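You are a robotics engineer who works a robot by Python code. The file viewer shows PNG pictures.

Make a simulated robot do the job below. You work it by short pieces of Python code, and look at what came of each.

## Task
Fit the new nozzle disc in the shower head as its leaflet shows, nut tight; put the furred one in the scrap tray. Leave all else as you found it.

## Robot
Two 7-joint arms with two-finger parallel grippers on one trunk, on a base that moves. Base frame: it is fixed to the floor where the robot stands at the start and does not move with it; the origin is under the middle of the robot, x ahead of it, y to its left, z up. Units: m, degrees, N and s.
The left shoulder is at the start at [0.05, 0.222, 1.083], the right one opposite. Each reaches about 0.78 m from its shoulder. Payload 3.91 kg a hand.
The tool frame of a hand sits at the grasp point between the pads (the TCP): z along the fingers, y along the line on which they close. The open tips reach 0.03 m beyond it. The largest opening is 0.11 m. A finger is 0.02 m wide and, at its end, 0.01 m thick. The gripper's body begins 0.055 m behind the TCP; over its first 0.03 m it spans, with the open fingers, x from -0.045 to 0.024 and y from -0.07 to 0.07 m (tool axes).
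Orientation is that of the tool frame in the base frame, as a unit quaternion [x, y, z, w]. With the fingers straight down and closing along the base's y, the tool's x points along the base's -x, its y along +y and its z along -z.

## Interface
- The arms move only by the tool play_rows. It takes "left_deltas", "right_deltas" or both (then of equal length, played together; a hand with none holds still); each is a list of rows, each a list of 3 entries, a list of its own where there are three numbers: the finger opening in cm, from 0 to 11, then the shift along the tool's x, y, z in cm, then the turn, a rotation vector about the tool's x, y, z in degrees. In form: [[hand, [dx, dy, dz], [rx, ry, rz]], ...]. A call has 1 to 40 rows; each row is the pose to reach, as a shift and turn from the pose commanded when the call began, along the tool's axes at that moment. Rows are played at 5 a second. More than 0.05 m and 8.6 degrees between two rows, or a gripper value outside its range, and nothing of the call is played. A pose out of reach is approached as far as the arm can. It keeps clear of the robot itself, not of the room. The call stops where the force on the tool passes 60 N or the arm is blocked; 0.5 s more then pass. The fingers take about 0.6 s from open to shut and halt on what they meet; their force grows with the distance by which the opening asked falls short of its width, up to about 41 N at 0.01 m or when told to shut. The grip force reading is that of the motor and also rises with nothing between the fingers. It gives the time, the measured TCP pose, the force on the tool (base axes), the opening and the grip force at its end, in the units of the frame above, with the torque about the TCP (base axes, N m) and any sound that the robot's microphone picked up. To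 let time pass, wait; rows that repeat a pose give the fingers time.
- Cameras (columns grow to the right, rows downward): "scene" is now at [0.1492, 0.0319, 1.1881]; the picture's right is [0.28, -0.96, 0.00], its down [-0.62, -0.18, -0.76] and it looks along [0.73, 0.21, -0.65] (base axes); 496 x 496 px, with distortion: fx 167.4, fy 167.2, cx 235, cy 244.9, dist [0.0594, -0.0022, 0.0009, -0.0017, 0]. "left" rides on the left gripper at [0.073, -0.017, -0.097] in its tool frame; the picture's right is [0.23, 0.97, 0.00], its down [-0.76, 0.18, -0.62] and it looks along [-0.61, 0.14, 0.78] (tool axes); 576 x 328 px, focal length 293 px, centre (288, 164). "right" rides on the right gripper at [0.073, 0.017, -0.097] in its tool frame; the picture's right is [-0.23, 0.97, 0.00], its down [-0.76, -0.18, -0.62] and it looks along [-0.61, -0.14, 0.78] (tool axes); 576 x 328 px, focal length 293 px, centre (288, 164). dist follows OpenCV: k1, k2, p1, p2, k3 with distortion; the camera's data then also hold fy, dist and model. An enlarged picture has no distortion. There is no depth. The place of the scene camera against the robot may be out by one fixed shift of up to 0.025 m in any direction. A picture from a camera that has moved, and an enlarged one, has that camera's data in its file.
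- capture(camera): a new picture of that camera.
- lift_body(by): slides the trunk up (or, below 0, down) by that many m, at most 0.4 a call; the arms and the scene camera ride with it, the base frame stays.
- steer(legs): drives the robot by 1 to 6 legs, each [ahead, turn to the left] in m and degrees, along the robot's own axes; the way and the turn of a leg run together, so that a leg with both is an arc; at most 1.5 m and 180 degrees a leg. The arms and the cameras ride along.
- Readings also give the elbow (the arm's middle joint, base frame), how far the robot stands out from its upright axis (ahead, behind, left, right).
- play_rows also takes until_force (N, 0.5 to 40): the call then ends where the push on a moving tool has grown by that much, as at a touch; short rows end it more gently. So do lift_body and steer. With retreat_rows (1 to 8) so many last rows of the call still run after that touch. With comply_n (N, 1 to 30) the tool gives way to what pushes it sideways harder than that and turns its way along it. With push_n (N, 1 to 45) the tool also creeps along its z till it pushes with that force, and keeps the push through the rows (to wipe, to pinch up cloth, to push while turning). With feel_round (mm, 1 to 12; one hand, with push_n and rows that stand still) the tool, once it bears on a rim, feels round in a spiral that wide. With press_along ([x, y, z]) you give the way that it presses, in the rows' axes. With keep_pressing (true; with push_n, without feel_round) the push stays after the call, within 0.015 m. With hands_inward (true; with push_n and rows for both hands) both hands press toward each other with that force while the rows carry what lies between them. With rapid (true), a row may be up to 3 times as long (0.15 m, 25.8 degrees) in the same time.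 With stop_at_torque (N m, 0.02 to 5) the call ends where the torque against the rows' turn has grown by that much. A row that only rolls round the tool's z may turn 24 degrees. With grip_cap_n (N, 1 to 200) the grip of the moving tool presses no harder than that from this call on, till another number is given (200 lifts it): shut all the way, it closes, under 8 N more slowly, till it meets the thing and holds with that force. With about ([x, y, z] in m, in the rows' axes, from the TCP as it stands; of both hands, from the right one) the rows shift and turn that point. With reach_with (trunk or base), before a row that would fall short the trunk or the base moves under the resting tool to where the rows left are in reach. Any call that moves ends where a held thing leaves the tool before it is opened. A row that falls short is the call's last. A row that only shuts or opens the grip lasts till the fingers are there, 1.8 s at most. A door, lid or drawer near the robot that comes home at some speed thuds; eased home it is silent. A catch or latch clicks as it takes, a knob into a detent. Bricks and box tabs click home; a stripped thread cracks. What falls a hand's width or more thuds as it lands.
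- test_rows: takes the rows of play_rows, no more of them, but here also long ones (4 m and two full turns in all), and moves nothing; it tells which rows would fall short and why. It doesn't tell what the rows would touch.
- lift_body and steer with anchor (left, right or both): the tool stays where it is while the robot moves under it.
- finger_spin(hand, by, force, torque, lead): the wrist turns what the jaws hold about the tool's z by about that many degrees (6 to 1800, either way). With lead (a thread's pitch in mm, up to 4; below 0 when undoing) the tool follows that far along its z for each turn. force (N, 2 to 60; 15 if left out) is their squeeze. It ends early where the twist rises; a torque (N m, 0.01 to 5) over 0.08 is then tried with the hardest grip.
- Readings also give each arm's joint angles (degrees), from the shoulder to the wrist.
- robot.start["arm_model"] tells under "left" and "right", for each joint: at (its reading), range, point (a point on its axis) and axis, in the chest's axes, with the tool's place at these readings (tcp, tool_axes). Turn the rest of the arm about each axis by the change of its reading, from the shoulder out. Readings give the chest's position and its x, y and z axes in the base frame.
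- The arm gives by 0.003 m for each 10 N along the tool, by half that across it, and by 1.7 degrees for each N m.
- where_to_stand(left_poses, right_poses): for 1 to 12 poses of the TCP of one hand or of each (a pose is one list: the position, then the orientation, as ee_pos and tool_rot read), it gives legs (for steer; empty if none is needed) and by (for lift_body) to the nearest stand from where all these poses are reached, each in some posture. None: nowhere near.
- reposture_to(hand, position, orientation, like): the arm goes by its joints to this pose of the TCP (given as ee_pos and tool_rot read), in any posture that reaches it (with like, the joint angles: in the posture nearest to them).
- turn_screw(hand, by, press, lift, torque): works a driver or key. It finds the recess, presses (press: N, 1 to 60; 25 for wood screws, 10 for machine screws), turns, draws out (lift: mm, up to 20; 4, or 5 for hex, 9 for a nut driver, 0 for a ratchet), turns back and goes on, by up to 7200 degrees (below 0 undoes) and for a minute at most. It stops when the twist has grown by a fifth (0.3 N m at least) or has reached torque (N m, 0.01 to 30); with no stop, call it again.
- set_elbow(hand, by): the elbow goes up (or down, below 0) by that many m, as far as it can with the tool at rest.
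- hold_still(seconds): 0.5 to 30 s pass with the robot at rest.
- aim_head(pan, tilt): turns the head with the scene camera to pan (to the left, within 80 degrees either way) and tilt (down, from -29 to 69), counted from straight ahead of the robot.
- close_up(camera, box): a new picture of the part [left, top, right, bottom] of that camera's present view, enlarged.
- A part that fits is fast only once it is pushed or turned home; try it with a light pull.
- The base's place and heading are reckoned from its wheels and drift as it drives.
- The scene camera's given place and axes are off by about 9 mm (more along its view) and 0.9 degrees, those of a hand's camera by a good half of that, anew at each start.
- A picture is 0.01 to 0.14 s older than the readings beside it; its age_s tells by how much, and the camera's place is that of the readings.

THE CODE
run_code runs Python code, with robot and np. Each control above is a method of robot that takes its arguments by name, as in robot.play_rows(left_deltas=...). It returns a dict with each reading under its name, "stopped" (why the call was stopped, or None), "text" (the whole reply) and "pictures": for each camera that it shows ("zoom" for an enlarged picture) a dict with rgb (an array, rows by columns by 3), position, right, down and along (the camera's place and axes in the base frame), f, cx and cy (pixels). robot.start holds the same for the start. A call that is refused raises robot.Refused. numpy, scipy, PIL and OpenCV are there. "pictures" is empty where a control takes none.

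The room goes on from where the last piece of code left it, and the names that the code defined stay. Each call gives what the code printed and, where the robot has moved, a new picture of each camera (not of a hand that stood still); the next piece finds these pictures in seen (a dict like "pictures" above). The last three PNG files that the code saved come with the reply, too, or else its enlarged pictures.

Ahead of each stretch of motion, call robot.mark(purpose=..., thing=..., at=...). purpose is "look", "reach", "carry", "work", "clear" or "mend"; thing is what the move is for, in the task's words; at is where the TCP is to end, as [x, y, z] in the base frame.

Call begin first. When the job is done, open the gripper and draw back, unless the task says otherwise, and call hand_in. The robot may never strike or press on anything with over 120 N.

Request:
begin()

```text
The code runs in /workdir/runs/start0.
time_s: 0.0
left_ee_pos: [0.4107, 0.2505, 0.972]
left_tool_rot: [0.001, 1.0, 0.0, 0.0]
left_ft_force: [0.4, -0.7, 0.1]
left_moment: [-0.01, 0.02, 0.0]
left_grip_width: 0.1098
left_grasp_force: 0.1
left_joint angles: [73.5, 52.5, -53.5, 109.6, 88.0, -115.2, 53.5]
left_elbow: [0.2364, 0.4491, 1.0395]
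right_ee_pos: [0.2469, -0.3854, 1.0244]
right_tool_rot: [0.0, 1.0, 0.0, 0.0]
right_ft_force: [0.9, -0.6, -0.3]
right_moment: [0.0, -0.01, -0.02]
right_grip_width: 0.1099
right_grasp_force: 0.1
right_joint angles: [46.8, 112.3, -25.8, 129.1, -63.5, 97.5, -152.7]
right_elbow: [-0.0143, -0.5025, 1.1701]
trunk travel left (down, up): [-0.325, 0.157]
robot x, y, heading: [0.0009, 0.0002, 0.2]
stands out: [0.458, 0.293, 0.521, 0.571]
chest position: [0.0012, -0.0011, 1.0822]
chest axes: [[1.0, 0.0, 0.0], [0.0, 1.0, 0.0], [0.0, 0.0, 1.0]]
head pan, tilt: [16.3, 40.2]
at 0 s; pictures: scene, right, left
```

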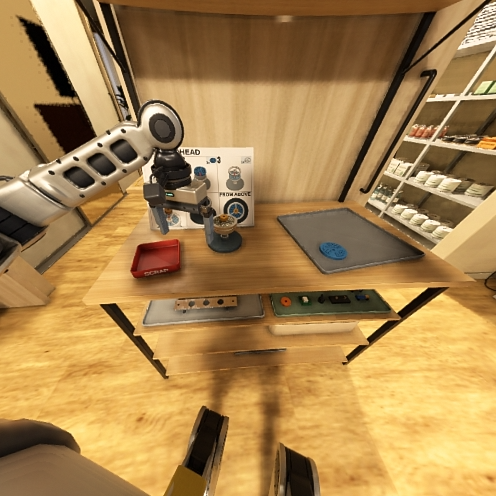

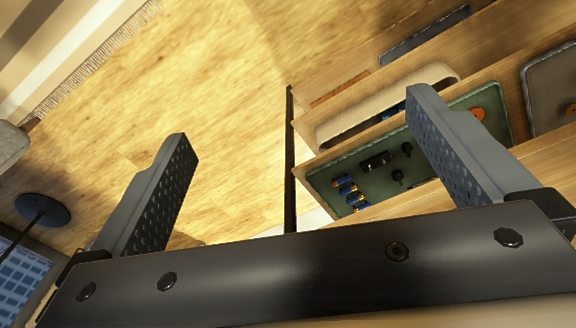

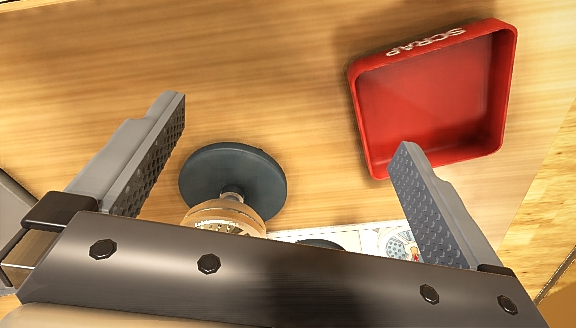

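```python
from PIL import Image
import json
print({k:v for k,v in robot.start.items() if k not in ('pictures','text')})
for c,p in robot.start['pictures'].items():
    print(c,{k:v for k,v in p.items() if k!='rgb'})
def save(p,n,s=1):
    im=Image.fromarray(np.asarray(p['rgb'] if isinstance(p,dict) else p).astype(np.uint8))
    if s!=1: im=im.resize((int(im.width*s),int(im.height*s)),Image.LANCZOS)
    im.save(n)
r=robot.close_up(camera='scene',box=[145,140,265,260])
z1=r['pictures']['zoom']; save(z1,'z1.png'); print({k:v for k,v in z1.items() if k!='rgb'}, z1['rgb'].shape)
r=robot.close_up(camera='scene',box=[185,175,265,255])
z2=r['pictures']['zoom']; save(z2,'z2.png')
r=robot.close_up(camera='scene',box=[295,210,375,290])
z3=r['pictures']['zoom']; save(z3,'z3.png')
```

```text
{'stopped': None, 'time_s': 0.0, 'left_ee_pos': [0.4107, 0.2505, 0.972], 'left_tool_rot': [0.001, 1.0, 0.0, 0.0], 'left_ft_force': [0.4, -0.7, 0.1], 'left_moment': [-0.01, 0.02, 0.0], 'left_grip_width': 0.1098, 'left_grasp_force': 0.1, 'left_joint angles': [73.5, 52.5, -53.5, 109.6, 88.0, -115.2, 53.5], 'left_elbow': [0.2364, 0.4491, 1.0395], 'right_ee_pos': [0.2469, -0.3854, 1.0244], 'right_tool_rot': [0.0, 1.0, 0.0, 0.0], 'right_ft_force': [0.9, -0.6, -0.3], 'right_moment': [0.0, -0.01, -0.02], 'right_grip_width': 0.1099, 'right_grasp_force': 0.1, 'right_joint angles': [46.8, 112.3, -25.8, 129.1, -63.5, 97.5, -152.7], 'right_elbow': [-0.0143, -0.5025, 1.1701], 'trunk travel left (down, up)': [-0.325, 0.157], 'robot x, y, heading': [0.0009, 0.0002, 0.2], 'stands out': [0.458, 0.293, 0.521, 0.571], 'chest position': [0.0012, -0.0011, 1.0822], 'chest axes': [[1.0, 0.0, 0.0], [0.0, 1.0, 0.0], [0.0, 0.0, 1.0]], 'head pan, tilt': [16.3, 40.2], 'arm_model': {'left': {'at': [73.54, 52.48, -53.49, 109.63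, 88.0, -115.17, 53.49], 'range': [[-66.0, 170.0], [-23.0, 147.0], [-147.0, 147.0], [2.0, 144.0], [-164.0, 164.0], [-115.0, 115.0], [-172.0, 172.0]], 'point': [[0.05, 0.1578, 0.0], [0.05, 0.2222, 0.0], [0.1021, 0.2931, -0.0154], [0.2394, 0.4485, -0.0436], [0.3053, 0.3931, -0.005], [0.4107, 0.2506, 0.0782], [0.4107, 0.2507, 0.0232]], 'axis': [[0.0, -1.0, 0.0], [0.2834, 0.0, 0.959], [-0.584, -0.7932, 0.1726], [0.2247, -0.3623, -0.9046], [-0.5386, 0.7275, -0.4251], [-0.8037, -0.595, 0.0001], [0.0001, -0.0001, 1.0]], 'slides': [False, False, False, False, False, False, False], 'tcp': [0.4107, 0.2507, -0.1118], 'tool_axes': [[-1.0, -0.0001, 0.0001], [-0.0001, 1.0, 0.0001], [-0.0001, 0.0001, -1.0]]}, 'right': {'at': [46.79, 112.35, -25.83, 129.1, -63.55, 97.52, -152.71], 'range': [[-66.0, 170.0], [-23.0, 147.0], [-147.0, 147.0], [2.0, 144.0], [-164.0, 164.0], [-115.0, 115.0], [-172.0, 172.0]], 'point': [[0.05, -0.1578, 0.0], [0.05, -0.2222, 0.0], [0.0253, -0.3048, 0.0232], [-0.0143, -0.5008, 0.0851], [0.0741, -0.4753, 0.106], [0.2466, -0.3863, 0.1316], [0.2466, -0.3863, 0.0766]], 'axis': [[0.0, -1.0, 0.0], [-0.6846, 0.0, -0.7289], [-0.2771, -0.9249, 0.2603], [-0.3084, 0.3422, 0.8876], [0.881, 0.4547, 0.1308], [-0.4586, 0.8886, -0.0001], [0.0, -0.0001, -1.0]], 'slides': [False, False, False, False, False, False, False], 'tcp': [0.2466, -0.3863, -0.0584], 'tool_axes': [[-1.0, -0.0002, 0.0], [-0.0002, 1.0, -0.0001], [0.0, -0.0001, -1.0]]}}}
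scene {'position': array([0.1492, 0.0319, 1.1881]), 'right': array([ 0.281 , -0.9597,  0.    ]), 'down': array([-0.6197, -0.1814, -0.7636]), 'along': array([ 0.7329,  0.2145, -0.6457]), 'f': 167.4, 'cx': 235.0, 'cy': 244.9, 'fy': 167.2, 'dist': array([ 0.0594, -0.0022,  0.0009, -0.0017,  0.    ]), 'model': 'radial', 'age_s': 0.056}
right {'position': array([ 0.1732, -0.3699,  1.1212]), 'right': array([0.2287, 0.9735, 0.0013]), 'down': array([ 0.7605, -0.1794,  0.6241]), 'along': array([ 0.6078, -0.1417, -0.7814]), 'f': 293.2, 'cx': 288.0, 'cy': 164.0, 'age_s': 0.036}
left {'position': array([0.3376, 0.2328, 1.0678]), 'right': array([-2.282e-01,  9.736e-01, -2.000e-04]), 'down': array([0.7621, 0.1788, 0.6223]), 'along': array([ 0.606 ,  0.1418, -0.7827]), 'f': 293.2, 'cx': 288.0, 'cy': 164.0, 'age_s': 0.052}
{'position': array([0.1492, 0.0319, 1.1881]), 'right': array([ 0.281 , -0.9597,  0.    ]), 'down': array([-0.6197, -0.1814, -0.7636]), 'along': array([ 0.7329,  0.2145, -0.6457]), 'f': 702.0, 'cx': 370.1, 'cy': 431.9, 'age_s': 0.056} (496, 496, 3)
at 0 s; pictures: z1.png, z2.png, z3.png
```

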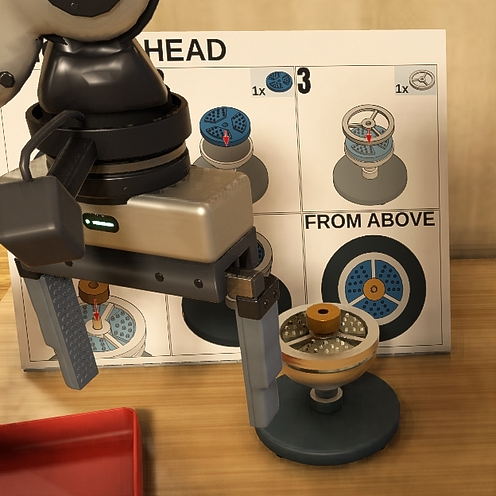

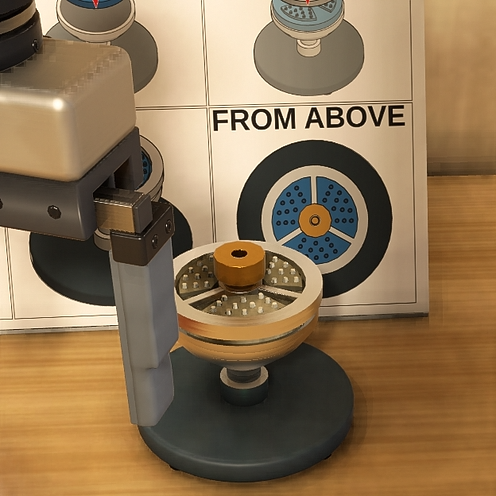

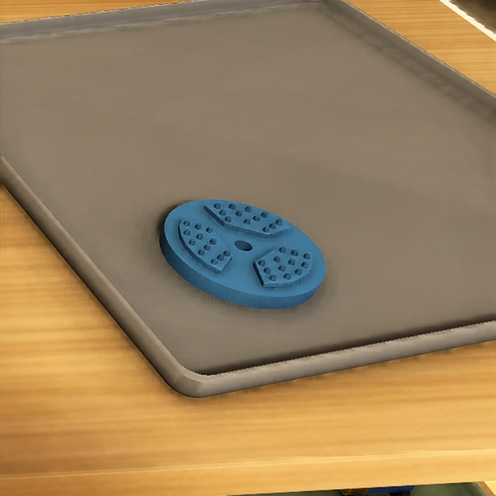

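```python
r=robot.close_up(camera='scene',box=[185,148,255,218]); z4=r['pictures']['zoom']; save(z4,'z4.png',2)
r=robot.close_up(camera='scene',box=[145,175,215,245]); z5=r['pictures']['zoom']; save(z5,'z5.png',2)
r=robot.close_up(camera='left',box=[150,120,450,290]); z6=r['pictures']['zoom']; save(z6,'z6.png',2)
```

```text
at 0 s; pictures: z4.png, z5.png, z6.png
```

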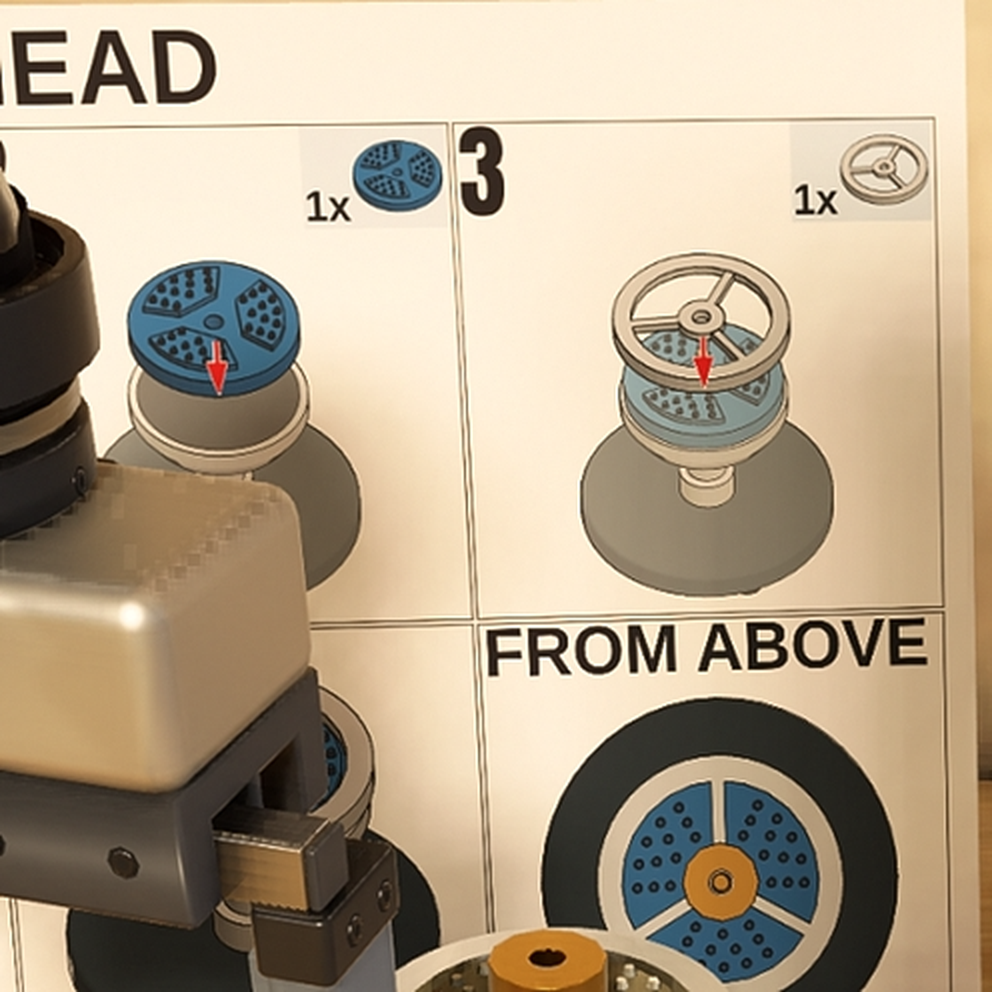

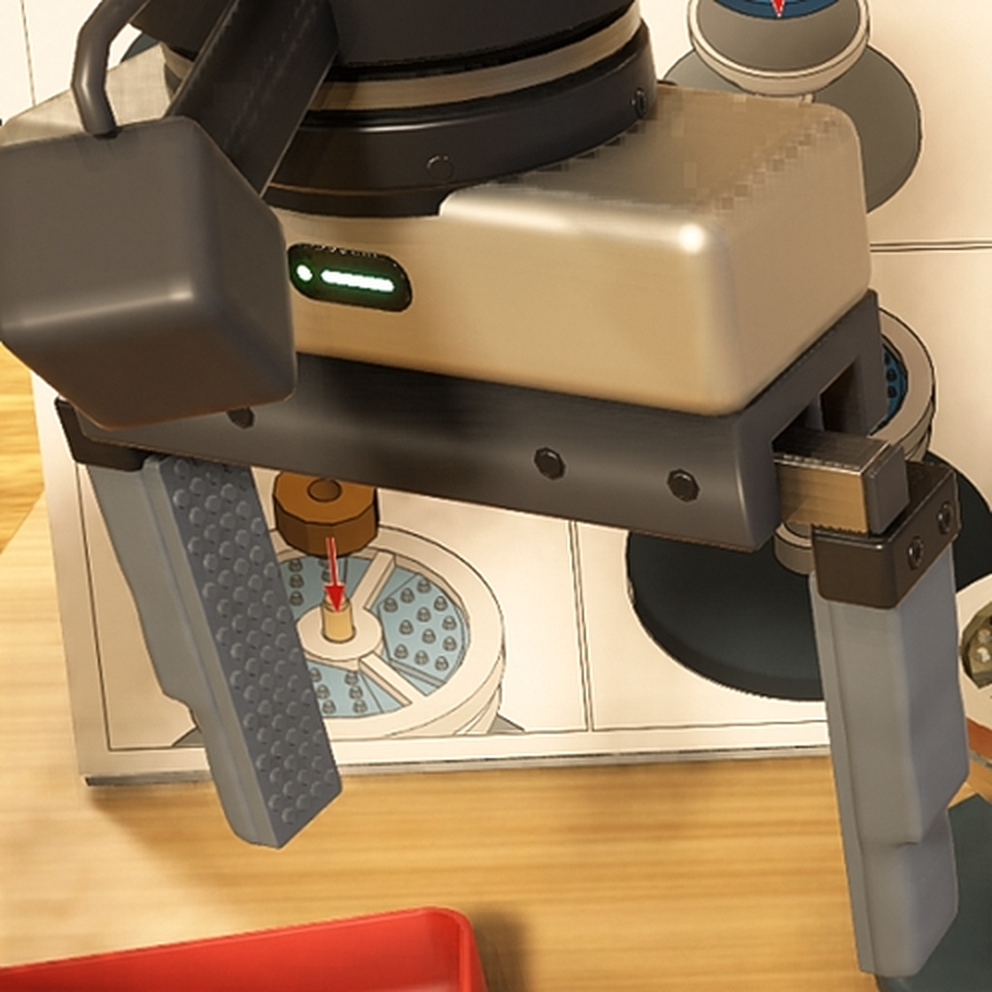

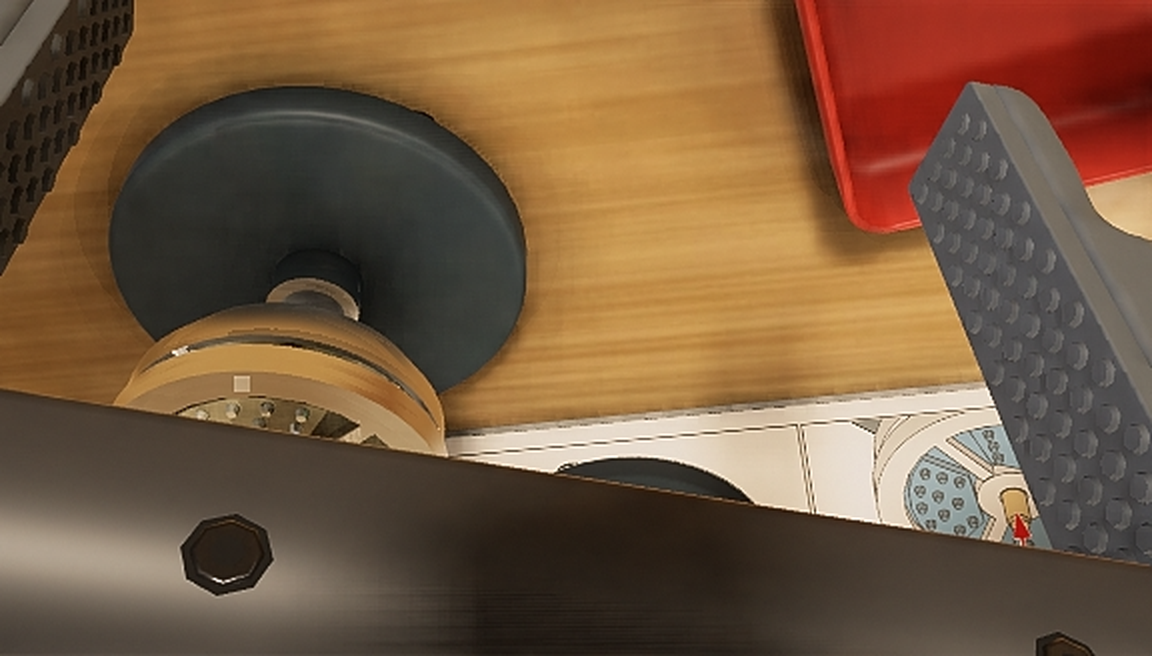

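```python
import cv2
from scipy.spatial.transform import Rotation as R
from scipy.optimize import least_squares
def ray(p,u,v):
    if p.get('dist') is not None:
        K=np.array([[p['f'],0,p['cx']],[0,p.get('fy',p['f']),p['cy']],[0,0,1]])
        x,y=cv2.undistortPoints(np.array([[[u,v]]],float),K,np.array(p['dist']))[0,0]
    else:
        x,y=(u-p['cx'])/p['f'],(v-p['cy'])/p['f']
    d=np.array(p['along'])+x*np.array(p['right'])+y*np.array(p['down'])
    return np.array(p['position']),d/np.linalg.norm(d)
def proj(p,X):
    X=np.atleast_2d(X)-np.array(p['position'])
    x=X@np.array(p['right']);y=X@np.array(p['down']);z=X@np.array(p['along'])
    x=x/z;y=y/z
    if p.get('dist') is not None:
        k1,k2,p1,p2,k3=p['dist'];r2=x*x+y*y;rad=1+k1*r2+k2*r2*r2+k3*r2**3
        x,y=x*rad+2*p1*x*y+p2*(r2+2*x*x),y*rad+p1*(r2+2*y*y)+2*p2*x*y
    return np.c_[p['f']*x+p['cx'],p.get('fy',p['f'])*y+p['cy']]
def tri(*obs):
    A=np.zeros((3,3));b=np.zeros(3);rs=[]
    for p,u,v in obs:
        o,d=ray(p,u,v);M=np.eye(3)-np.outer(d,d);A+=M;b+=M@o;rs.append((o,M))
    X=np.linalg.solve(A,b)
    return X,[round(float(np.linalg.norm(M@(X-o))),4) for o,M in rs]
def onz(p,u,v,z):
    o,d=ray(p,u,v);return o+d*(z-o[2])/d[2]
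np.set_printoptions(precision=4,suppress=True)
S0=robot.start['pictures']['scene'];L0=robot.start['pictures']['left']
r=robot.close_up(camera='scene',box=[120,225,200,305]); z7=r['pictures']['zoom']; save(z7,'z7.png',2)
r=robot.close_up(camera='left',box=[320,0,560,200]); z8=r['pictures']['zoom']; save(z8,'z8.png',2);print(z8['rgb'].shape)
r=robot.close_up(camera='scene',box=[200,205,250,255]); z9=r['pictures']['zoom']; save(z9,'z9.png',2)
print('stand base centre',tri((z2,245,403),(z6,318/2,225/2)))
print('collar top',tri((z2,243,372),(z6,314/2,305/2)))
```

```text
(328, 576, 3)
stand base centre (array([0.6154, 0.2159, 0.7779]), [0.0108, 0.0108])
collar top (array([0.6391, 0.2216, 0.7879]), [0.0063, 0.0063])
at 0 s; pictures: z7.png, z8.png, z9.png
```

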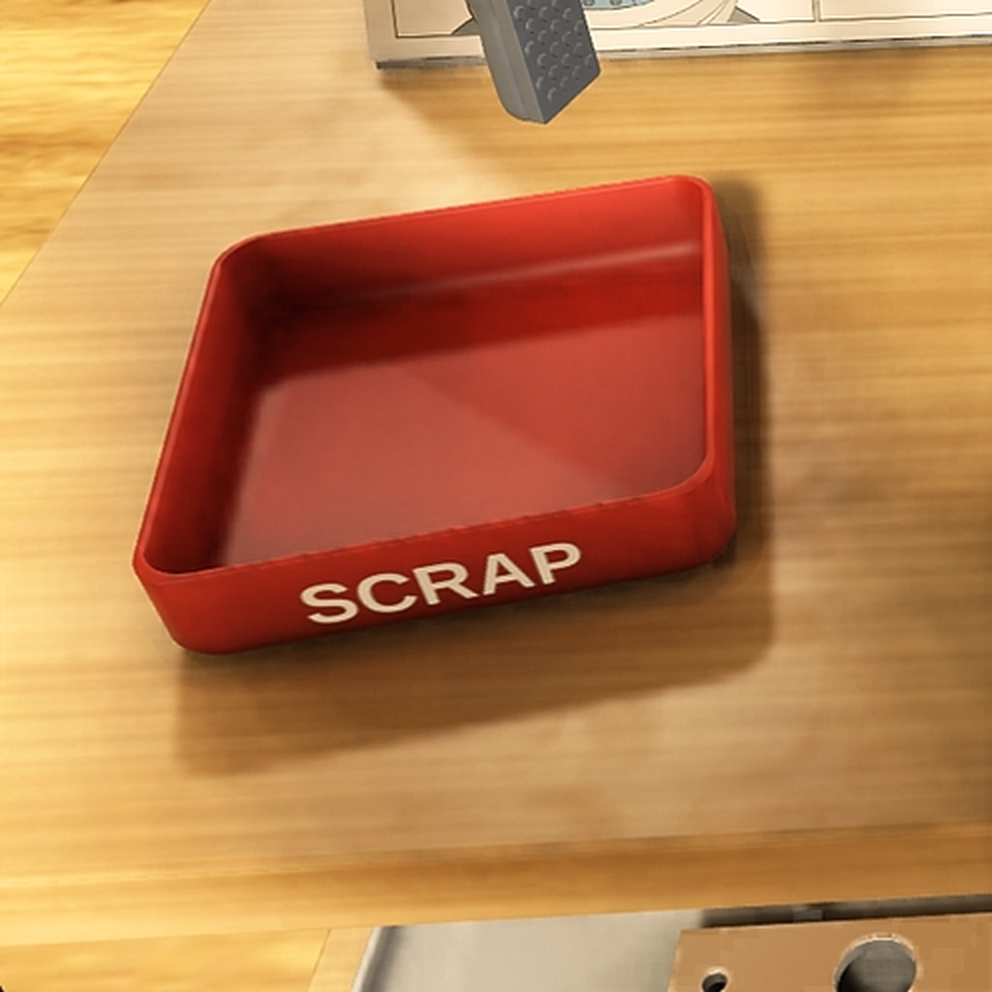

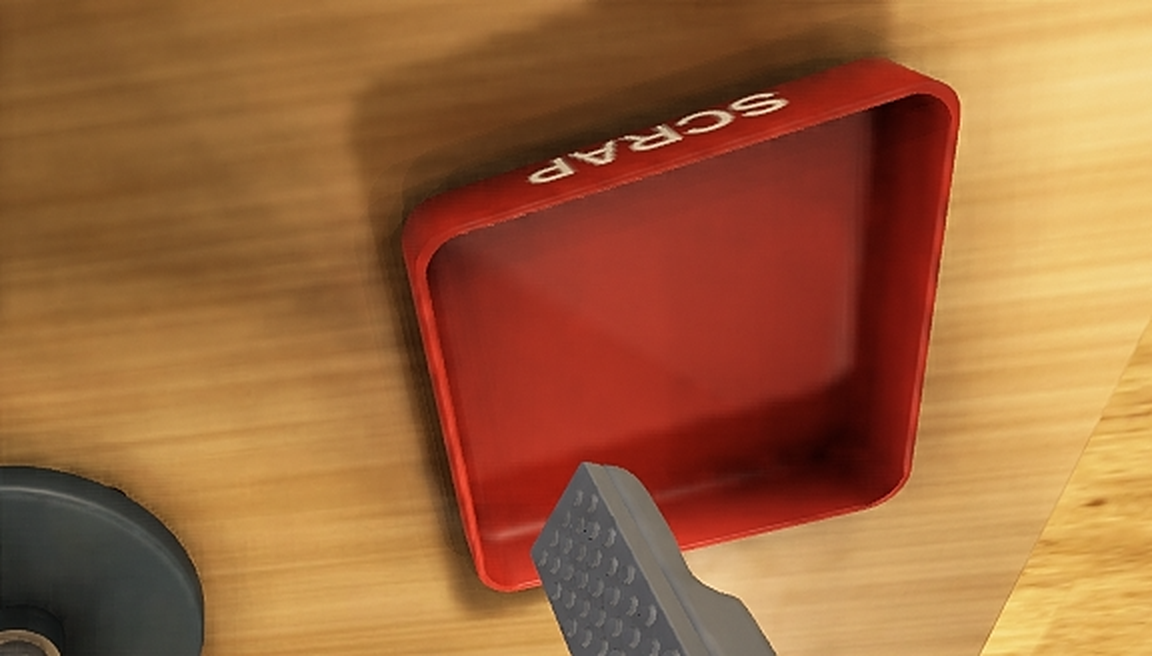

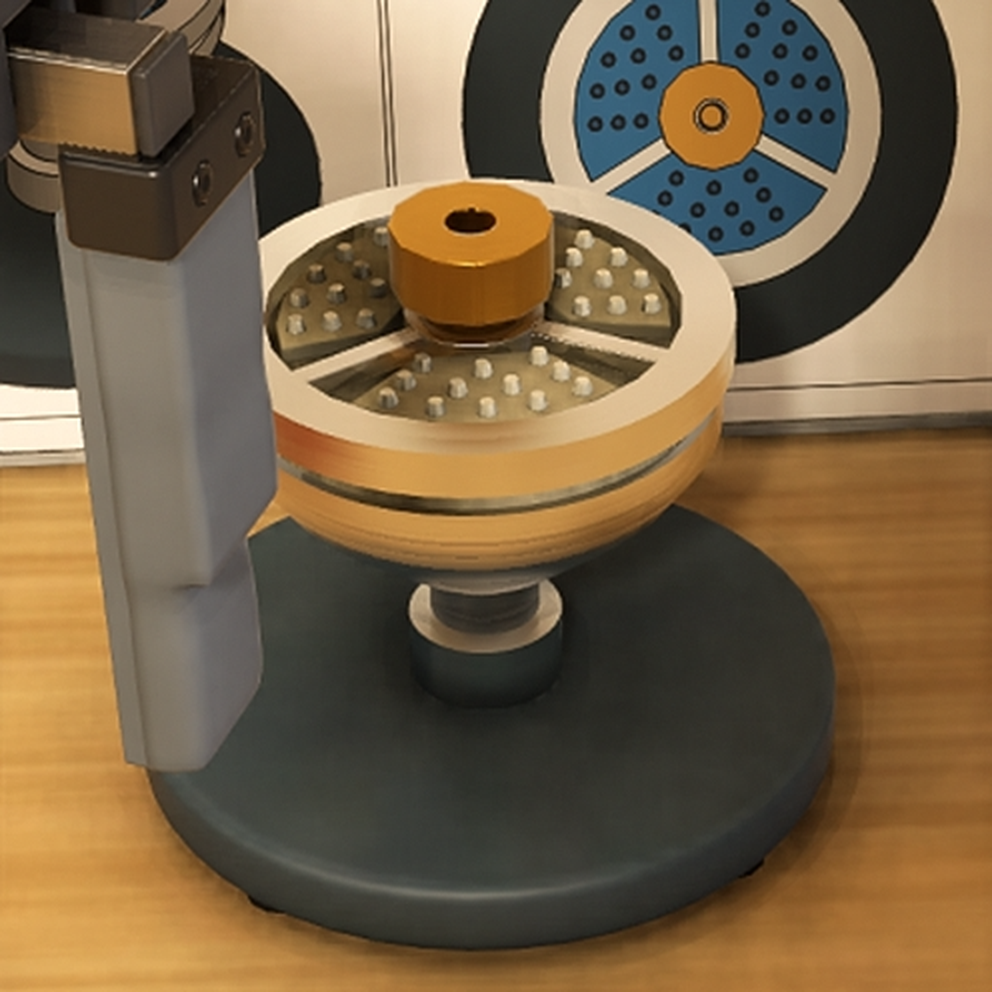

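```python
h=0.5
pairs={'rim near-left':((150,568),(945,97)),'rim near-right':((706,478),(432,247)),'rim far-right':((702,183),(492,585)),'rim far-left':((225,250),(900,490)),
'P loop':((560,555),(545,178)),'S mid':((328,603),(762,104))}
for k,(a,b) in pairs.items():
    print(k,tri((z7,a[0]*h,a[1]*h),(z8,b[0]*h,b[1]*h)))
# fingertips seen in scene -> scene camera offset
def pose(r,hand):
    return np.array(r[hand+'_ee_pos']),R.from_quat(r[hand+'_tool_rot'])
p,Rm=pose(robot.start,'left')
for s in (1,-1):
    for x in (0.01,-0.01):
        X=p+Rm.apply([x,s*0.055,0.03]); print(s,x,X,proj(z5,X)*2,proj(L0,X))
print(tri((z5,338/2,628/2),(z6,1013/2,500/2)), tri((z5,590/2,730/2),(z6,800/2,425/2)))
```

```text
rim near-left (array([0.3575, 0.3853, 0.8495]), [0.0105, 0.0105])
rim near-right (array([0.4279, 0.3026, 0.8211]), [0.0133, 0.0133])
rim far-right (array([0.5589, 0.3867, 0.7911]), [0.0119, 0.0119])
rim far-left (array([0.4367, 0.4236, 0.8673]), [0.0107, 0.0107])
P loop (array([0.4037, 0.3267, 0.8152]), [0.0114, 0.0114])
S mid (array([0.3719, 0.3621, 0.8267]), [0.0115, 0.0115])
1 0.01 [0.4008 0.3055 0.942 ] [[125.8305 885.6306]] [[400.4328 129.8905]]
1 -0.01 [0.4208 0.3055 0.942 ] [[198.4844 818.1855]] [[383.3995 160.5451]]
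-1 0.01 [0.4006 0.1955 0.942 ] [[ 721.5224 1006.1296]] [[174.9497  81.5279]]
-1 -0.01 [0.4206 0.1955 0.942 ] [[776.3586 930.1135]] [[175.0888 119.6278]]
(array([0.7711, 0.5803, 0.7206]), [0.0119, 0.0119]) (array([0.7594, 0.4681, 0.703 ]), [0.0081, 0.0081])
at 0 s; pictures: none, as the robot has not moved
```

```python
r=robot.close_up(camera='left',box=[110,75,250,155]); f1=r['pictures']['zoom']; save(f1,'f1.png',2)
r=robot.close_up(camera='left',box=[350,125,490,205]); f2=r['pictures']['zoom']; save(f2,'f2.png',2)
r=robot.close_up(camera='scene',box=[60,130,496,400]); f3=r['pictures']['zoom']; save(f3,'f3.png',2)
```

```text
at 0 s; pictures: f1.png, f2.png, f3.png
```

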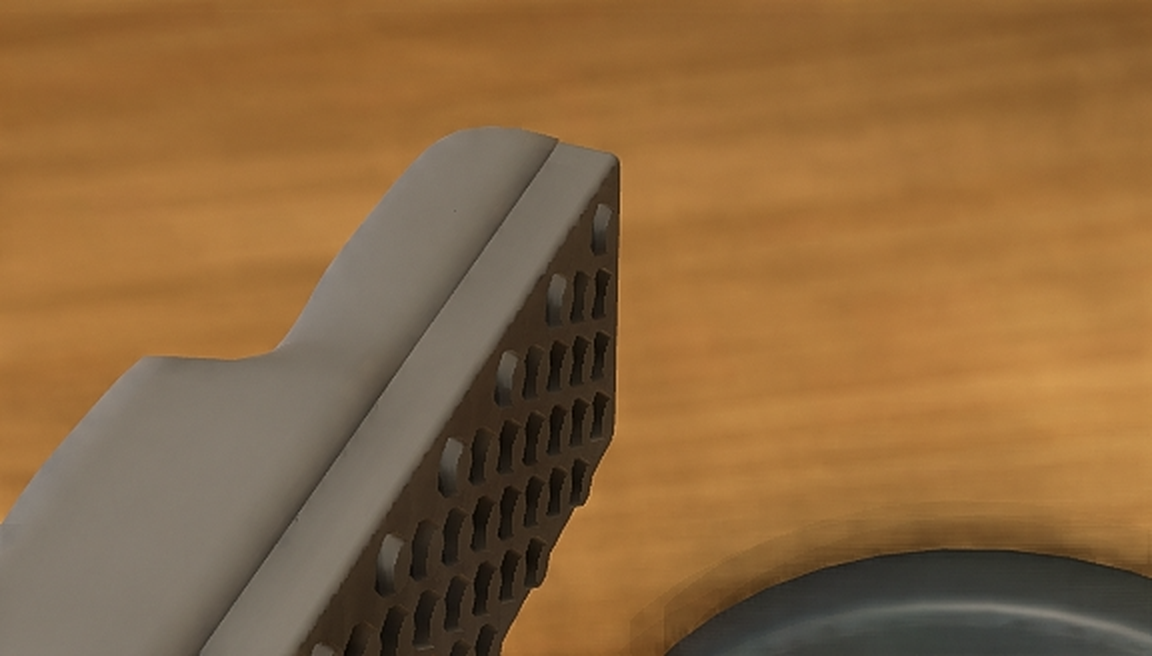

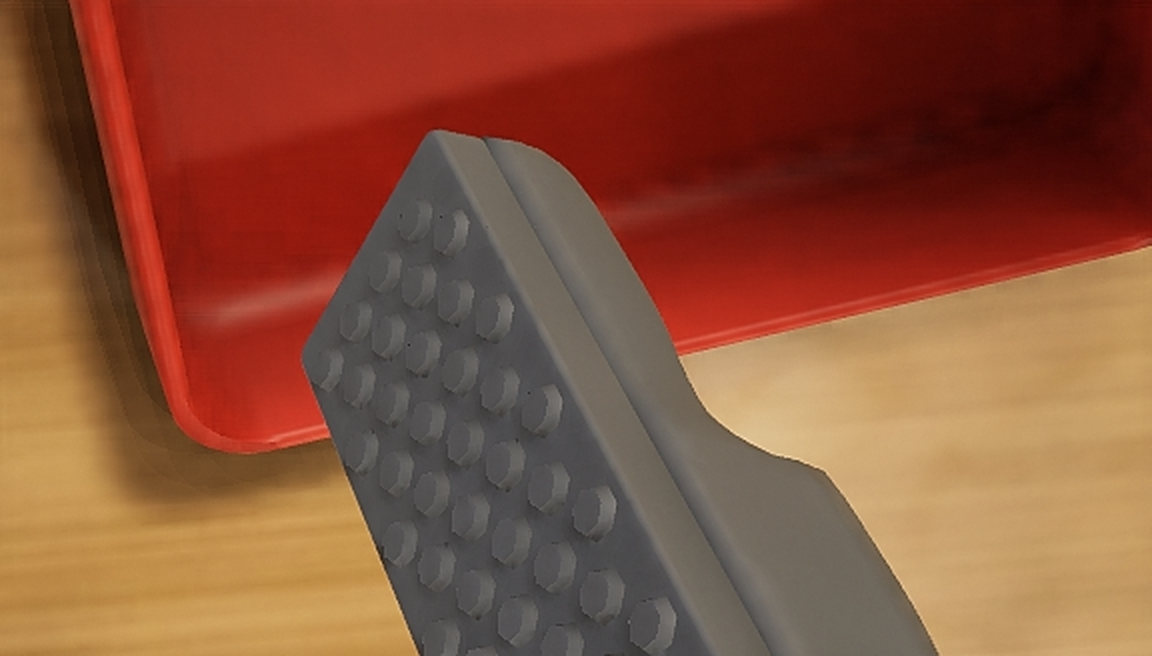

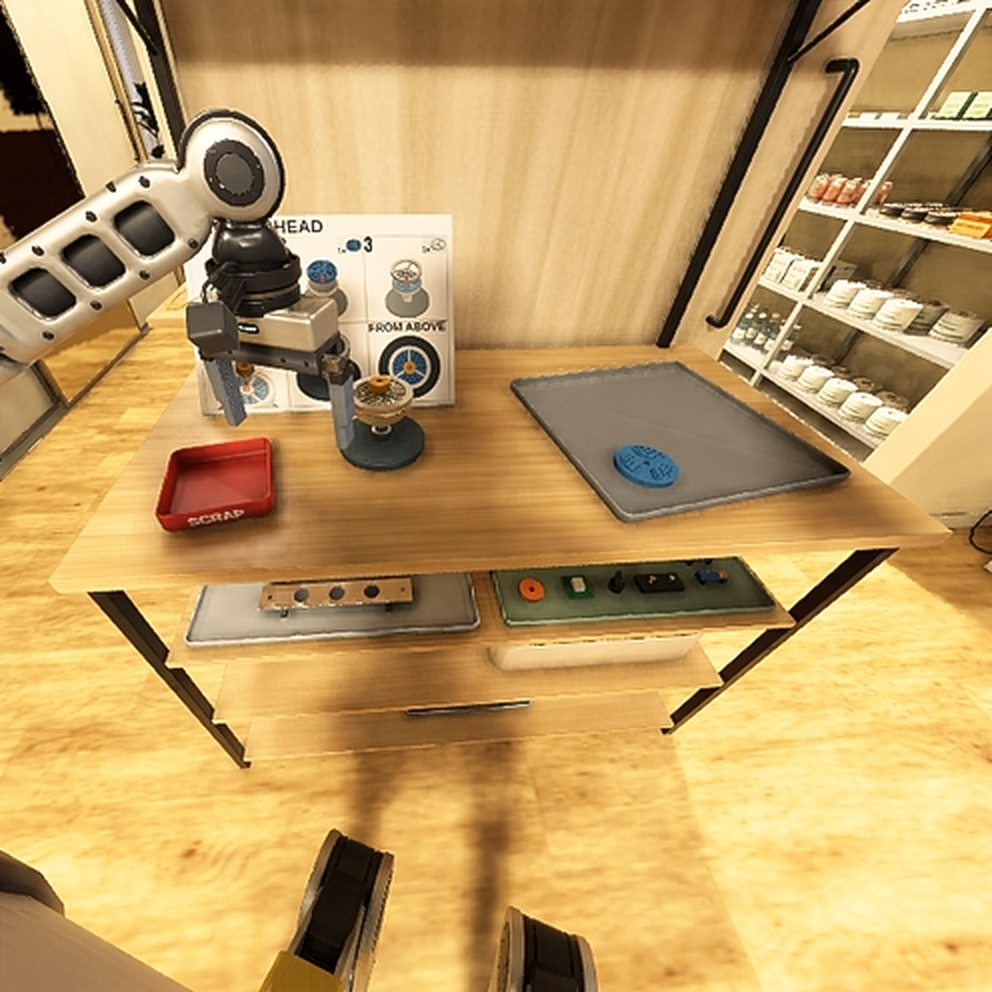

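```python
CORR={'scene':np.zeros(6),'left':np.zeros(6),'right':np.zeros(6)}
def corr(p,c):
    B=np.c_[p['right'],p['down'],p['along']]
    q=dict(p);q['position']=np.array(p['position'])+B@c[:3]
    B2=B@R.from_rotvec(c[3:]).as_matrix()
    q['right'],q['down'],q['along']=B2.T
    return q
pL,RL=pose(robot.start,'left')
def T(x,y,z): return pL+RL.apply([x,y,z])
known=[('left',f1,618/2,157/2,(0.01,-0.0549,0.03)),('left',f1,615/2,436/2,(-0.01,-0.0549,0.03)),
('left',f2,434/2,129/2,(0.01,0.0549,0.03)),('left',f2,301/2,362/2,(-0.01,0.0549,0.03)),
('scene',z5,277/2,848/2,(0.01,0.0549,0.03)),('scene',z5,342/2,780/2,(-0.01,0.0549,0.03)),('scene',z5,862/2,972/2,(0.01,-0.0549,0.03))]
shared=[[('scene',z7,a[0]/2,a[1]/2),('left',z8,b[0]/2,b[1]/2)] for a,b in pairs.values()]
shared+=[[('scene',z9,486/2,615/2),('left',z6,314/2,305/2)],[('scene',z5,338/2,628/2),('left',z6,1013/2,500/2)]]
# body bolts
shared+=[[('scene',z5,549/2,463/2),('left',L0,208.5,263.5)],[('scene',z5,682/2,485/2),('left',L0,103.5,249.5)],[('scene',z5,241/2,415/2),('left',L0,428.5,294.5)]]
def res(x):
    c={'scene':x[:6],'left':x[6:12]};w,dz=x[12:14];P=x[14:].reshape(-1,3);o=[]
    for cam,p,u,v,t in known:
        X=T(t[0]*w/0.01,t[1],t[2]+dz);o+=list((proj(corr(p,c[cam]),X)[0]-[u,v])/p['f']/0.002)
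    for X,ob in zip(P,shared):
        for cam,p,u,v in ob:o+=list((proj(corr(p,c[cam]),X)[0]-[u,v])/p['f']/0.002)
    o+=list(x[:3]/0.018)+list(x[3:6]/0.009)+list(x[6:9]/0.003)+list(x[9:12]/0.005)+[(w-0.01)/0.001,dz/0.002]
    o+=list((P[:4,2]-P[:4,2].mean())/0.001)
    return np.array(o)
P0=[tri(*[(p,u,v) for c,p,u,v in ob])[0] for ob in shared]
s=least_squares(res,np.r_[np.zeros(12),0.01,0,np.ravel(P0)])
print(s.cost,s.x[:6],s.x[6:12],s.x[12:14]);print(s.x[14:].reshape(-1,3));print(np.round(s.fun,1))
CORR['scene']=s.x[:6].copy();CORR['left']=s.x[6:12].copy()
C=np.linalg.inv(s.jac.T@s.jac);print(np.sqrt(np.diag(C)))
```

```text
12.55821591445971 [-0.0181  0.0071 -0.0108  0.0043 -0.0052 -0.0099] [-0.0025 -0.004  -0.0038  0.004  -0.0028 -0.0054] [0.0096 0.0002]
[[0.3498 0.4055 0.8316]
 [0.4107 0.3041 0.8313]
 [0.512  0.3653 0.8311]
 [0.4481 0.4689 0.8312]
 [0.3909 0.3303 0.8179]
 [0.3624 0.3738 0.8175]
 [0.5831 0.2203 0.8275]
 [0.6186 0.4687 0.83  ]
 [0.3874 0.2254 1.0344]
 [0.3876 0.2054 1.0343]
 [0.3884 0.275  1.034 ]]
[ 0.2 -0.3 -0.6  0.8  0.3  0.   0.3 -0.6  0.4 -0.   0.2  1.4 -0.  -0.9
  0.1  0.7  0.1  0.2 -2.2  0.6 -1.1  0.4 -0.5 -0.9 -0.3 -0.4  0.1 -0.2
  0.1 -0.1  1.2 -0.1  0.6 -0.1  0.   0.   0.   0.   0.2 -0.4  0.1 -0.2
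  0.2 -0.1  0.1 -0.1 -0.   0.2 -0.   0.   0.  -0.1  0.  -0.   0.1 -0.3
  0.  -0.1 -1.   0.4 -0.6  0.5 -0.6 -1.1 -0.8 -1.3 -1.3  0.8 -0.6 -1.1
 -0.4  0.1  0.3 -0.  -0.2 -0.1]
[0.0021 0.0023 0.0033 0.005  0.0051 0.004  0.0007 0.0012 0.0013 0.0043
 0.0042 0.0024 0.0002 0.0017 0.0008 0.0022 0.0033 0.0012 0.0011 0.0033
 0.0026 0.002  0.0034 0.0018 0.0032 0.0034 0.0012 0.0016 0.0038 0.0009
 0.0021 0.0038 0.0042 0.001  0.0043 0.0209 0.0176 0.017  0.0015 0.0005
 0.0019 0.0011 0.0006 0.0018 0.0175 0.0146 0.0109]
at 0 s; pictures: none, as the robot has not moved
```

```python
def SC(p): return corr(p,CORR['scene'])
def LC(p): return corr(p,CORR['left'])
def RC(p): return corr(p,CORR['right'])
zt=0.80
for n,(u,v) in {'front-left':(48,582),'front-right':(952,532),'back-right':(700,345),'leaf L':(202,415),'leaf R':(455,405),'gray nl':(625,522),'gray nr':(852,477),'gray fl':(510,385),'gray fr':(680,362),'disc':(646,465)}.items():
    print(n,onz(SC(f3),u/2,v/2,zt))
def fitcirc(obs,x0,fixz=None):
    # obs: list of (cam, [(u,v)..]); horizontal circle
    def f(x):
        z=x[3] if fixz is None else fixz;o=[]
        for p,pts in obs:
            for u,v in pts:
                X=onz(p,u,v,z);o.append(np.hypot(*(X[:2]-x[:2]))-x[2])
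        return np.array(o)
    s=least_squares(f,x0);return s.x,np.round(s.fun*1000,1)
base_s=[(u/2,v/2) for u,v in [(834,690),(800,590),(700,520),(260,535),(150,740),(300,872),(500,895),(700,850),(800,775)]]
base_l=[(u/2,v/2) for u,v in [(113,250),(170,155),(310,112),(430,150),(520,270),(490,355),(140,325)]]
print(fitcirc([(SC(z9),base_s),(LC(z6),base_l)],[0.58,0.22,0.06,0.81]))
ring_s=[(u/2,v/2) for u,v in [(737,305),(700,230),(600,190),(380,187),(280,225),(300,424),(480,455),(620,428),(700,378)]]
for z in (0.86,0.87,0.88,0.89): print(z,fitcirc([(SC(z9),ring_s)],[0.58,0.22,0.04,z],z)[0],onz(SC(z9),471/2,221/2,z+0.015))
print(robot.where_to_stand(left_poses=[[0.57,0.215,0.91,0,1,0,0],[0.57,0.215,0.98,0,1,0,0],[0.43,0.385,0.86,0,1,0,0],[0.6,-0.13,0.84,0,1,0,0]])['text'])
```

```text
front-left [0.258  0.4806 0.8   ]
front-right [ 0.6263 -0.4881  0.8   ]
back-right [ 1.0992 -0.3139  0.8   ]
leaf L [0.5665 0.5262 0.8   ]
leaf R [0.7182 0.1375 0.8   ]
gray nl [ 0.5273 -0.114   0.8   ]
gray nr [ 0.7055 -0.4208  0.8   ]
gray fl [0.8121 0.0554 0.8   ]
gray fr [ 1.0022 -0.2583  0.8   ]
disc [ 0.6484 -0.1525  0.8   ]
(array([0.5853, 0.2204, 0.063 , 0.8128]), array([-0. , -0.6, -1.9,  0.3,  1.3,  1.6, -0.2,  0.5,  0.6,  0.6, -2.3,
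       -0.2, -1.3, -0.8,  0.1,  2.5]))
0.86 [0.6316 0.2386 0.0491 0.86  ] [0.6366 0.2407 0.875 ]
0.87 [0.6164 0.2327 0.0476 0.87  ] [0.6205 0.2345 0.885 ]
0.88 [0.6013 0.2269 0.0461 0.88  ] [0.6045 0.2283 0.895 ]
0.89 [0.5861 0.221  0.0446 0.89  ] [0.5884 0.2221 0.905 ]
legs: [[0.0, -45.0], [0.2121, 0.0], [0.0, 45.0]]
by: 0.0
at 0 s; pictures: scene
```

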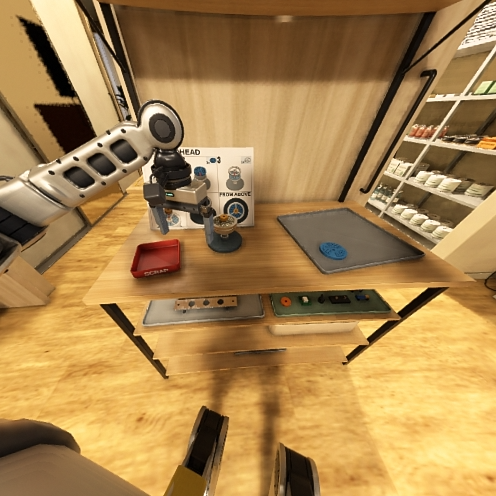

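```python
a=np.radians(20.8);nv=np.array([np.cos(a),np.sin(a),0]);lv=np.array([-np.sin(a),np.cos(a),0])
def nl(X): return np.array([X@nv,X@lv,X[2]])
for n,(u,v) in {'footL':(247,767),'footR':(668,733),'low shelf L':(247,757),'thingL':(345,832),'thingR':(515,908)}.items():
    print(n,[nl(onz(SC(f3),u/2,v/2,z)) for z in (0,0.2,0.4,0.6)])
AM=robot.start['arm_model']
def fk(hand,q):
    m=AM[hand];Rr=np.eye(3);t=np.zeros(3);pts=[]
    for i in range(7):
        ax=np.array(m['axis'][i]);ax=ax/np.linalg.norm(ax);pt=np.array(m['point'][i])
        pts.append(Rr@pt+t)
        Ri=R.from_rotvec(ax*np.radians(q[i]-m['at'][i])).as_matrix()
        t=Rr@(pt-Ri@pt)+t;Rr=Rr@Ri
    return Rr@np.array(m['tcp'])+t,Rr@np.array(m['tool_axes']).T,pts
def ik(hand,p,Rt,q0,w=0.0003):
    rg=np.array(AM[hand]['range']);q0=np.clip(np.array(q0,float),rg[:,0]+.5,rg[:,1]-.5)
    def f(q):
        P,Rm,_=fk(hand,q)
        return np.r_[(P-p)*10,R.from_matrix(Rm@Rt.T).as_rotvec()*3,(q-q0)*w]
    s=least_squares(f,q0,bounds=(rg[:,0],rg[:,1]));return s.x,np.linalg.norm(s.fun[:3])/10,np.degrees(np.linalg.norm(s.fun[3:6])/3)
def down(yaw): return (R.from_euler('z',yaw,degrees=True)*R.from_quat([0,1,0,0]))
def check(nr,lr,hd,zc=1.082):
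    Rb=R.from_euler('z',hd,degrees=True)
    def loc(n,l,z): return Rb.inv().apply([n-nr,l-lr,z-zc])
    for hand,lst in (('left',[('nut',0.625,0,0.93,0),('nut up',0.625,0,0.98,0)]),('right',[('ring up',0.625,0,0.97,0),('ring',0.625,0,0.91,0),('scrap',0.539,0.208,0.835,45),('scrap up',0.539,0.208,0.93,45),('disc',0.541,-0.364,0.835,0)])):
        q=AM[hand]['at']
        for nme,n,l,z,y in lst:
            q,e,er=ik(hand,loc(n,l,z),down(y-hd).as_matrix(),q);print(hand,nme,np.round(q),round(e,4),round(er,1),fk(hand,q)[2][3])
check(0.10,0,0);print();check(0.10,0.0,6)
r=robot.close_up(camera='scene',box=[130,330,380,496]); save(r['pictures']['zoom'],'b.png',2)
```

```text
footL [array([0.4313, 0.3468, 0.    ]), array([0.3823, 0.2878, 0.2   ]), array([0.3332, 0.2288, 0.4   ]), array([0.2841, 0.1698, 0.6   ])]
footR [array([ 0.4316, -0.6764,  0.    ]), array([ 0.3824, -0.5634,  0.2   ]), array([ 0.3333, -0.4503,  0.4   ]), array([ 0.2842, -0.3373,  0.6   ])]
low shelf L [array([0.4511, 0.3512, 0.    ]), array([0.3987, 0.2915, 0.2   ]), array([0.3463, 0.2318, 0.4   ]), array([0.2939, 0.172 , 0.6   ])]
thingL [array([0.3024, 0.1127, 0.    ]), array([0.275 , 0.0931, 0.2   ]), array([0.2476, 0.0735, 0.4   ]), array([0.2202, 0.0538, 0.6   ])]
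thingR [array([ 0.1706, -0.2203,  0.    ]), array([ 0.1654, -0.1839,  0.2   ]), array([ 0.1602, -0.1476,  0.4   ]), array([ 0.1549, -0.1112,  0.6   ])]
left nut [  83.    3.  -68.   61.   73. -105.   55.] 0.0 0.0 [ 0.3468  0.2169 -0.0293]
left nut up [  88.    1.  -66.   58.   75. -109.   54.] 0.0 0.0 [ 0.348  0.21  -0.001]
right ring up [ -66.  147.   74.   98.  -71.   72. -119.] 0.108 12.5 [ 0.2898 -0.3683  0.1007]
right ring [ -66.  147.   66.  101.  -73.   64. -118.] 0.1158 12.7 [ 0.2904 -0.3691  0.0982]
right scrap [ -66.  147.   65.  119.  -79.   48. -144.] 0.259 23.4 [ 0.2904 -0.3692  0.0979]
right scrap up [ -66.  147.   75.  116.  -74.   56. -145.] 0.2354 24.0 [ 0.2897 -0.3682  0.1011]
right disc [ -66.  119.   47.   97.  -80.   67. -151.] 0.0 0.0 [ 0.1979 -0.4762  0.051 ]

left nut [  85.   -8.  -70.   49.   73. -102.   48.] 0.0 0.0 [ 0.342   0.1637 -0.0178]
left nut up [  91.   -9.  -68.   46.   75. -106.   47.] 0.0 0.0 [0.3407 0.1562 0.0115]
right ring up [ -66.  147.   72.   94.  -71.   76. -117.] 0.0736 8.7 [ 0.2899 -0.3684  0.1003]
right ring [ -66.  147.   64.   97.  -72.   67. -116.] 0.081 9.1 [ 0.2905 -0.3693  0.0976]
right scrap [ -66.  147.   64.  117.  -79.   49. -141.] 0.2271 21.1 [ 0.2905 -0.3694  0.0974]
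right scrap up [ -66.  147.   74.  114.  -74.   59. -142.] 0.2036 21.3 [ 0.2898 -0.3683  0.1008]
right disc [ -66.  106.   50.  102.  -87.   73. -149.] 0.0 0.0 [ 0.1418 -0.5047  0.027 ]
at 0 s; pictures: b.png
```

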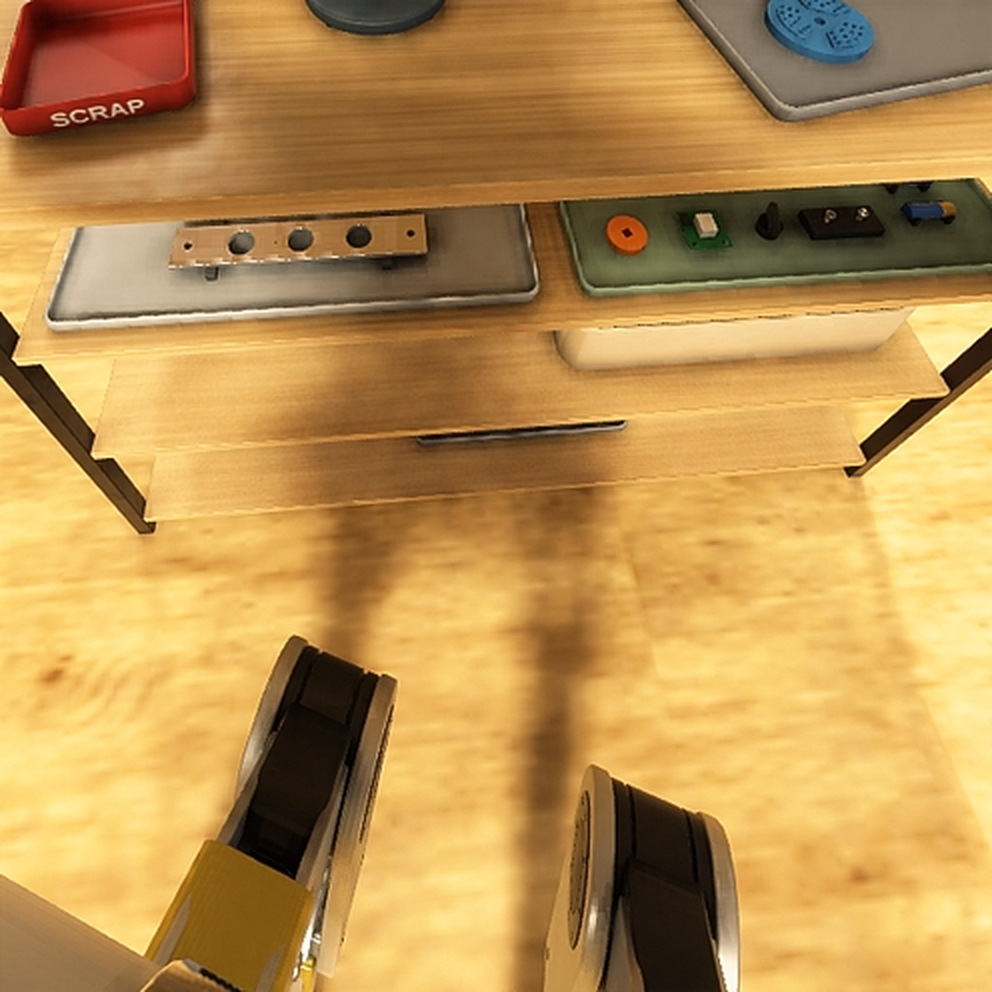

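```python
def row_to(p0,R0,p,Rt,g):
    return [float(g),[float(v) for v in R0.inv().apply(np.array(p)-p0)*100],[float(v) for v in np.degrees((R0.inv()*Rt).as_rotvec())]]
def test_from(nr,lr,hd,hand,lst):
    Rb=R.from_euler('z',hd,degrees=True);p0,R0=pose(robot.start,hand)
    rows=[row_to(p0,R0,Rb.inv().apply([n-nr,l-lr,z]),down(y-hd),11) for n,l,z,y in lst]
    print(robot.test_rows(**{hand+'_deltas':rows})['text'])
lst=[(0.625,0,0.98,0),(0.625,0,0.91,0),(0.625,0,0.98,0),(0.539,0.208,0.93,45),(0.539,0.208,0.835,45),(0.539,0.208,0.93,45),(0.541,-0.364,0.93,0),(0.541,-0.364,0.835,0)]
test_from(0.12,0,0,'right',lst)
test_from(0.12,0,6,'right',lst)
test_from(0.12,0,6,'left',[(0.625,0,0.99,0),(0.625,0,0.93,0),(0.625,0,0.93,80),(0.625,0,0.93,-80)])
rng=np.random.default_rng(0)
Rb=R.from_euler('z',4,degrees=True)
for n,l,z,y in [(0.625,0,0.91,0),(0.539,0.208,0.835,45)]:
    rg=np.array(AM['right']['range'])
    for k in range(10):
        q,e,er=ik('right',Rb.inv().apply([n-0.12,l,z-1.082]),down(y-4).as_matrix(),rng.uniform(rg[:,0],rg[:,1]))
        if e<0.001:print(np.round(q),fk('right',q)[2][3])
    print()
```

```text
right hand would fall short: row 4, 5, 6 (row 4: the arm would meet the other arm; short by 0.045 m and 9.0 degrees; another posture of the arm reaches the last pose; with reach_with the robot looks for a place from which the rows are in reach)
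right hand would fall short: row 5, 6 (row 5: the arm would meet the other arm; short by 0.097 m and 0.0 degrees; another posture of the arm reaches the last pose; with reach_with the robot looks for a place from which the rows are in reach)
every row is in reach
[ 121.    0. -139.   74.  141.  -61.   49.] [ 0.3119 -0.2113  0.1425]
[  85.   13.  -78.   74.  -98.   99. -116.] [ 0.3433 -0.2717 -0.0231]
[ 100.   13. -102.   74.  -78.   83. -117.] [ 0.3403 -0.2714  0.0481]
[  69.    6.  -52.   74.   58. -115.   58.] [ 0.3326 -0.2389 -0.0941]
at 0 s; pictures: scene
```

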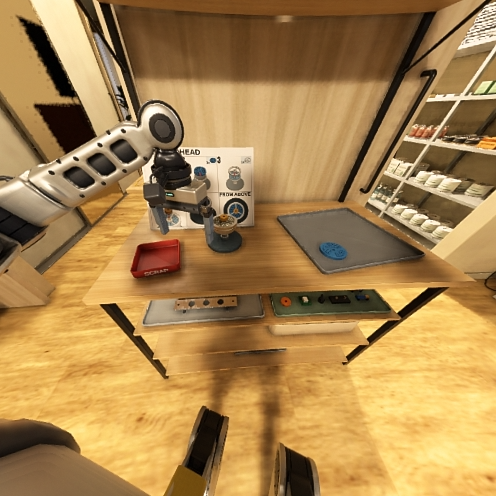

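```python
robot.mark(purpose='reach',thing='shower head nut',at=[0.41,0.40,0.972])
r=robot.steer(legs=[[0.12,20.8]]);st=r
print(r['text'])
```

```text
time_s: 1.7
left_ee_pos: [0.4135, 0.4, 0.9727]
left_tool_rot: [-0.179, 0.984, 0.001, 0.0]
left_ft_force: [-0.6, 0.4, -0.1]
left_moment: [-0.01, -0.01, -0.01]
left_grip_width: 0.1098
left_grasp_force: 0.0
left_joint angles: [73.5, 52.5, -53.5, 109.7, 88.0, -115.2, 53.5]
left_elbow: [0.1813, 0.527, 1.0388]
right_ee_pos: [0.4821, -0.2548, 1.0251]
right_tool_rot: [-0.178, 0.984, 0.0, 0.0]
right_ft_force: [0.3, -0.2, 0.1]
right_moment: [-0.01, 0.0, 0.01]
right_grip_width: 0.1099
right_grasp_force: 0.0
right_joint angles: [46.8, 112.3, -25.9, 129.1, -63.6, 97.5, -152.7]
right_elbow: [0.277, -0.4559, 1.1675]
trunk travel left (down, up): [-0.325, 0.157]
robot x, y, heading: [0.1182, 0.0195, 20.4]
stands out: [0.458, 0.293, 0.522, 0.571]
chest position: [0.1166, 0.0205, 1.0827]
chest axes: [[0.9367, 0.3501, -0.0001], [-0.3501, 0.9367, -0.0001], [0.0001, 0.0001, 1.0]]
head pan, tilt: [16.3, 40.2]
at 2 s; pictures: scene, right, left
```

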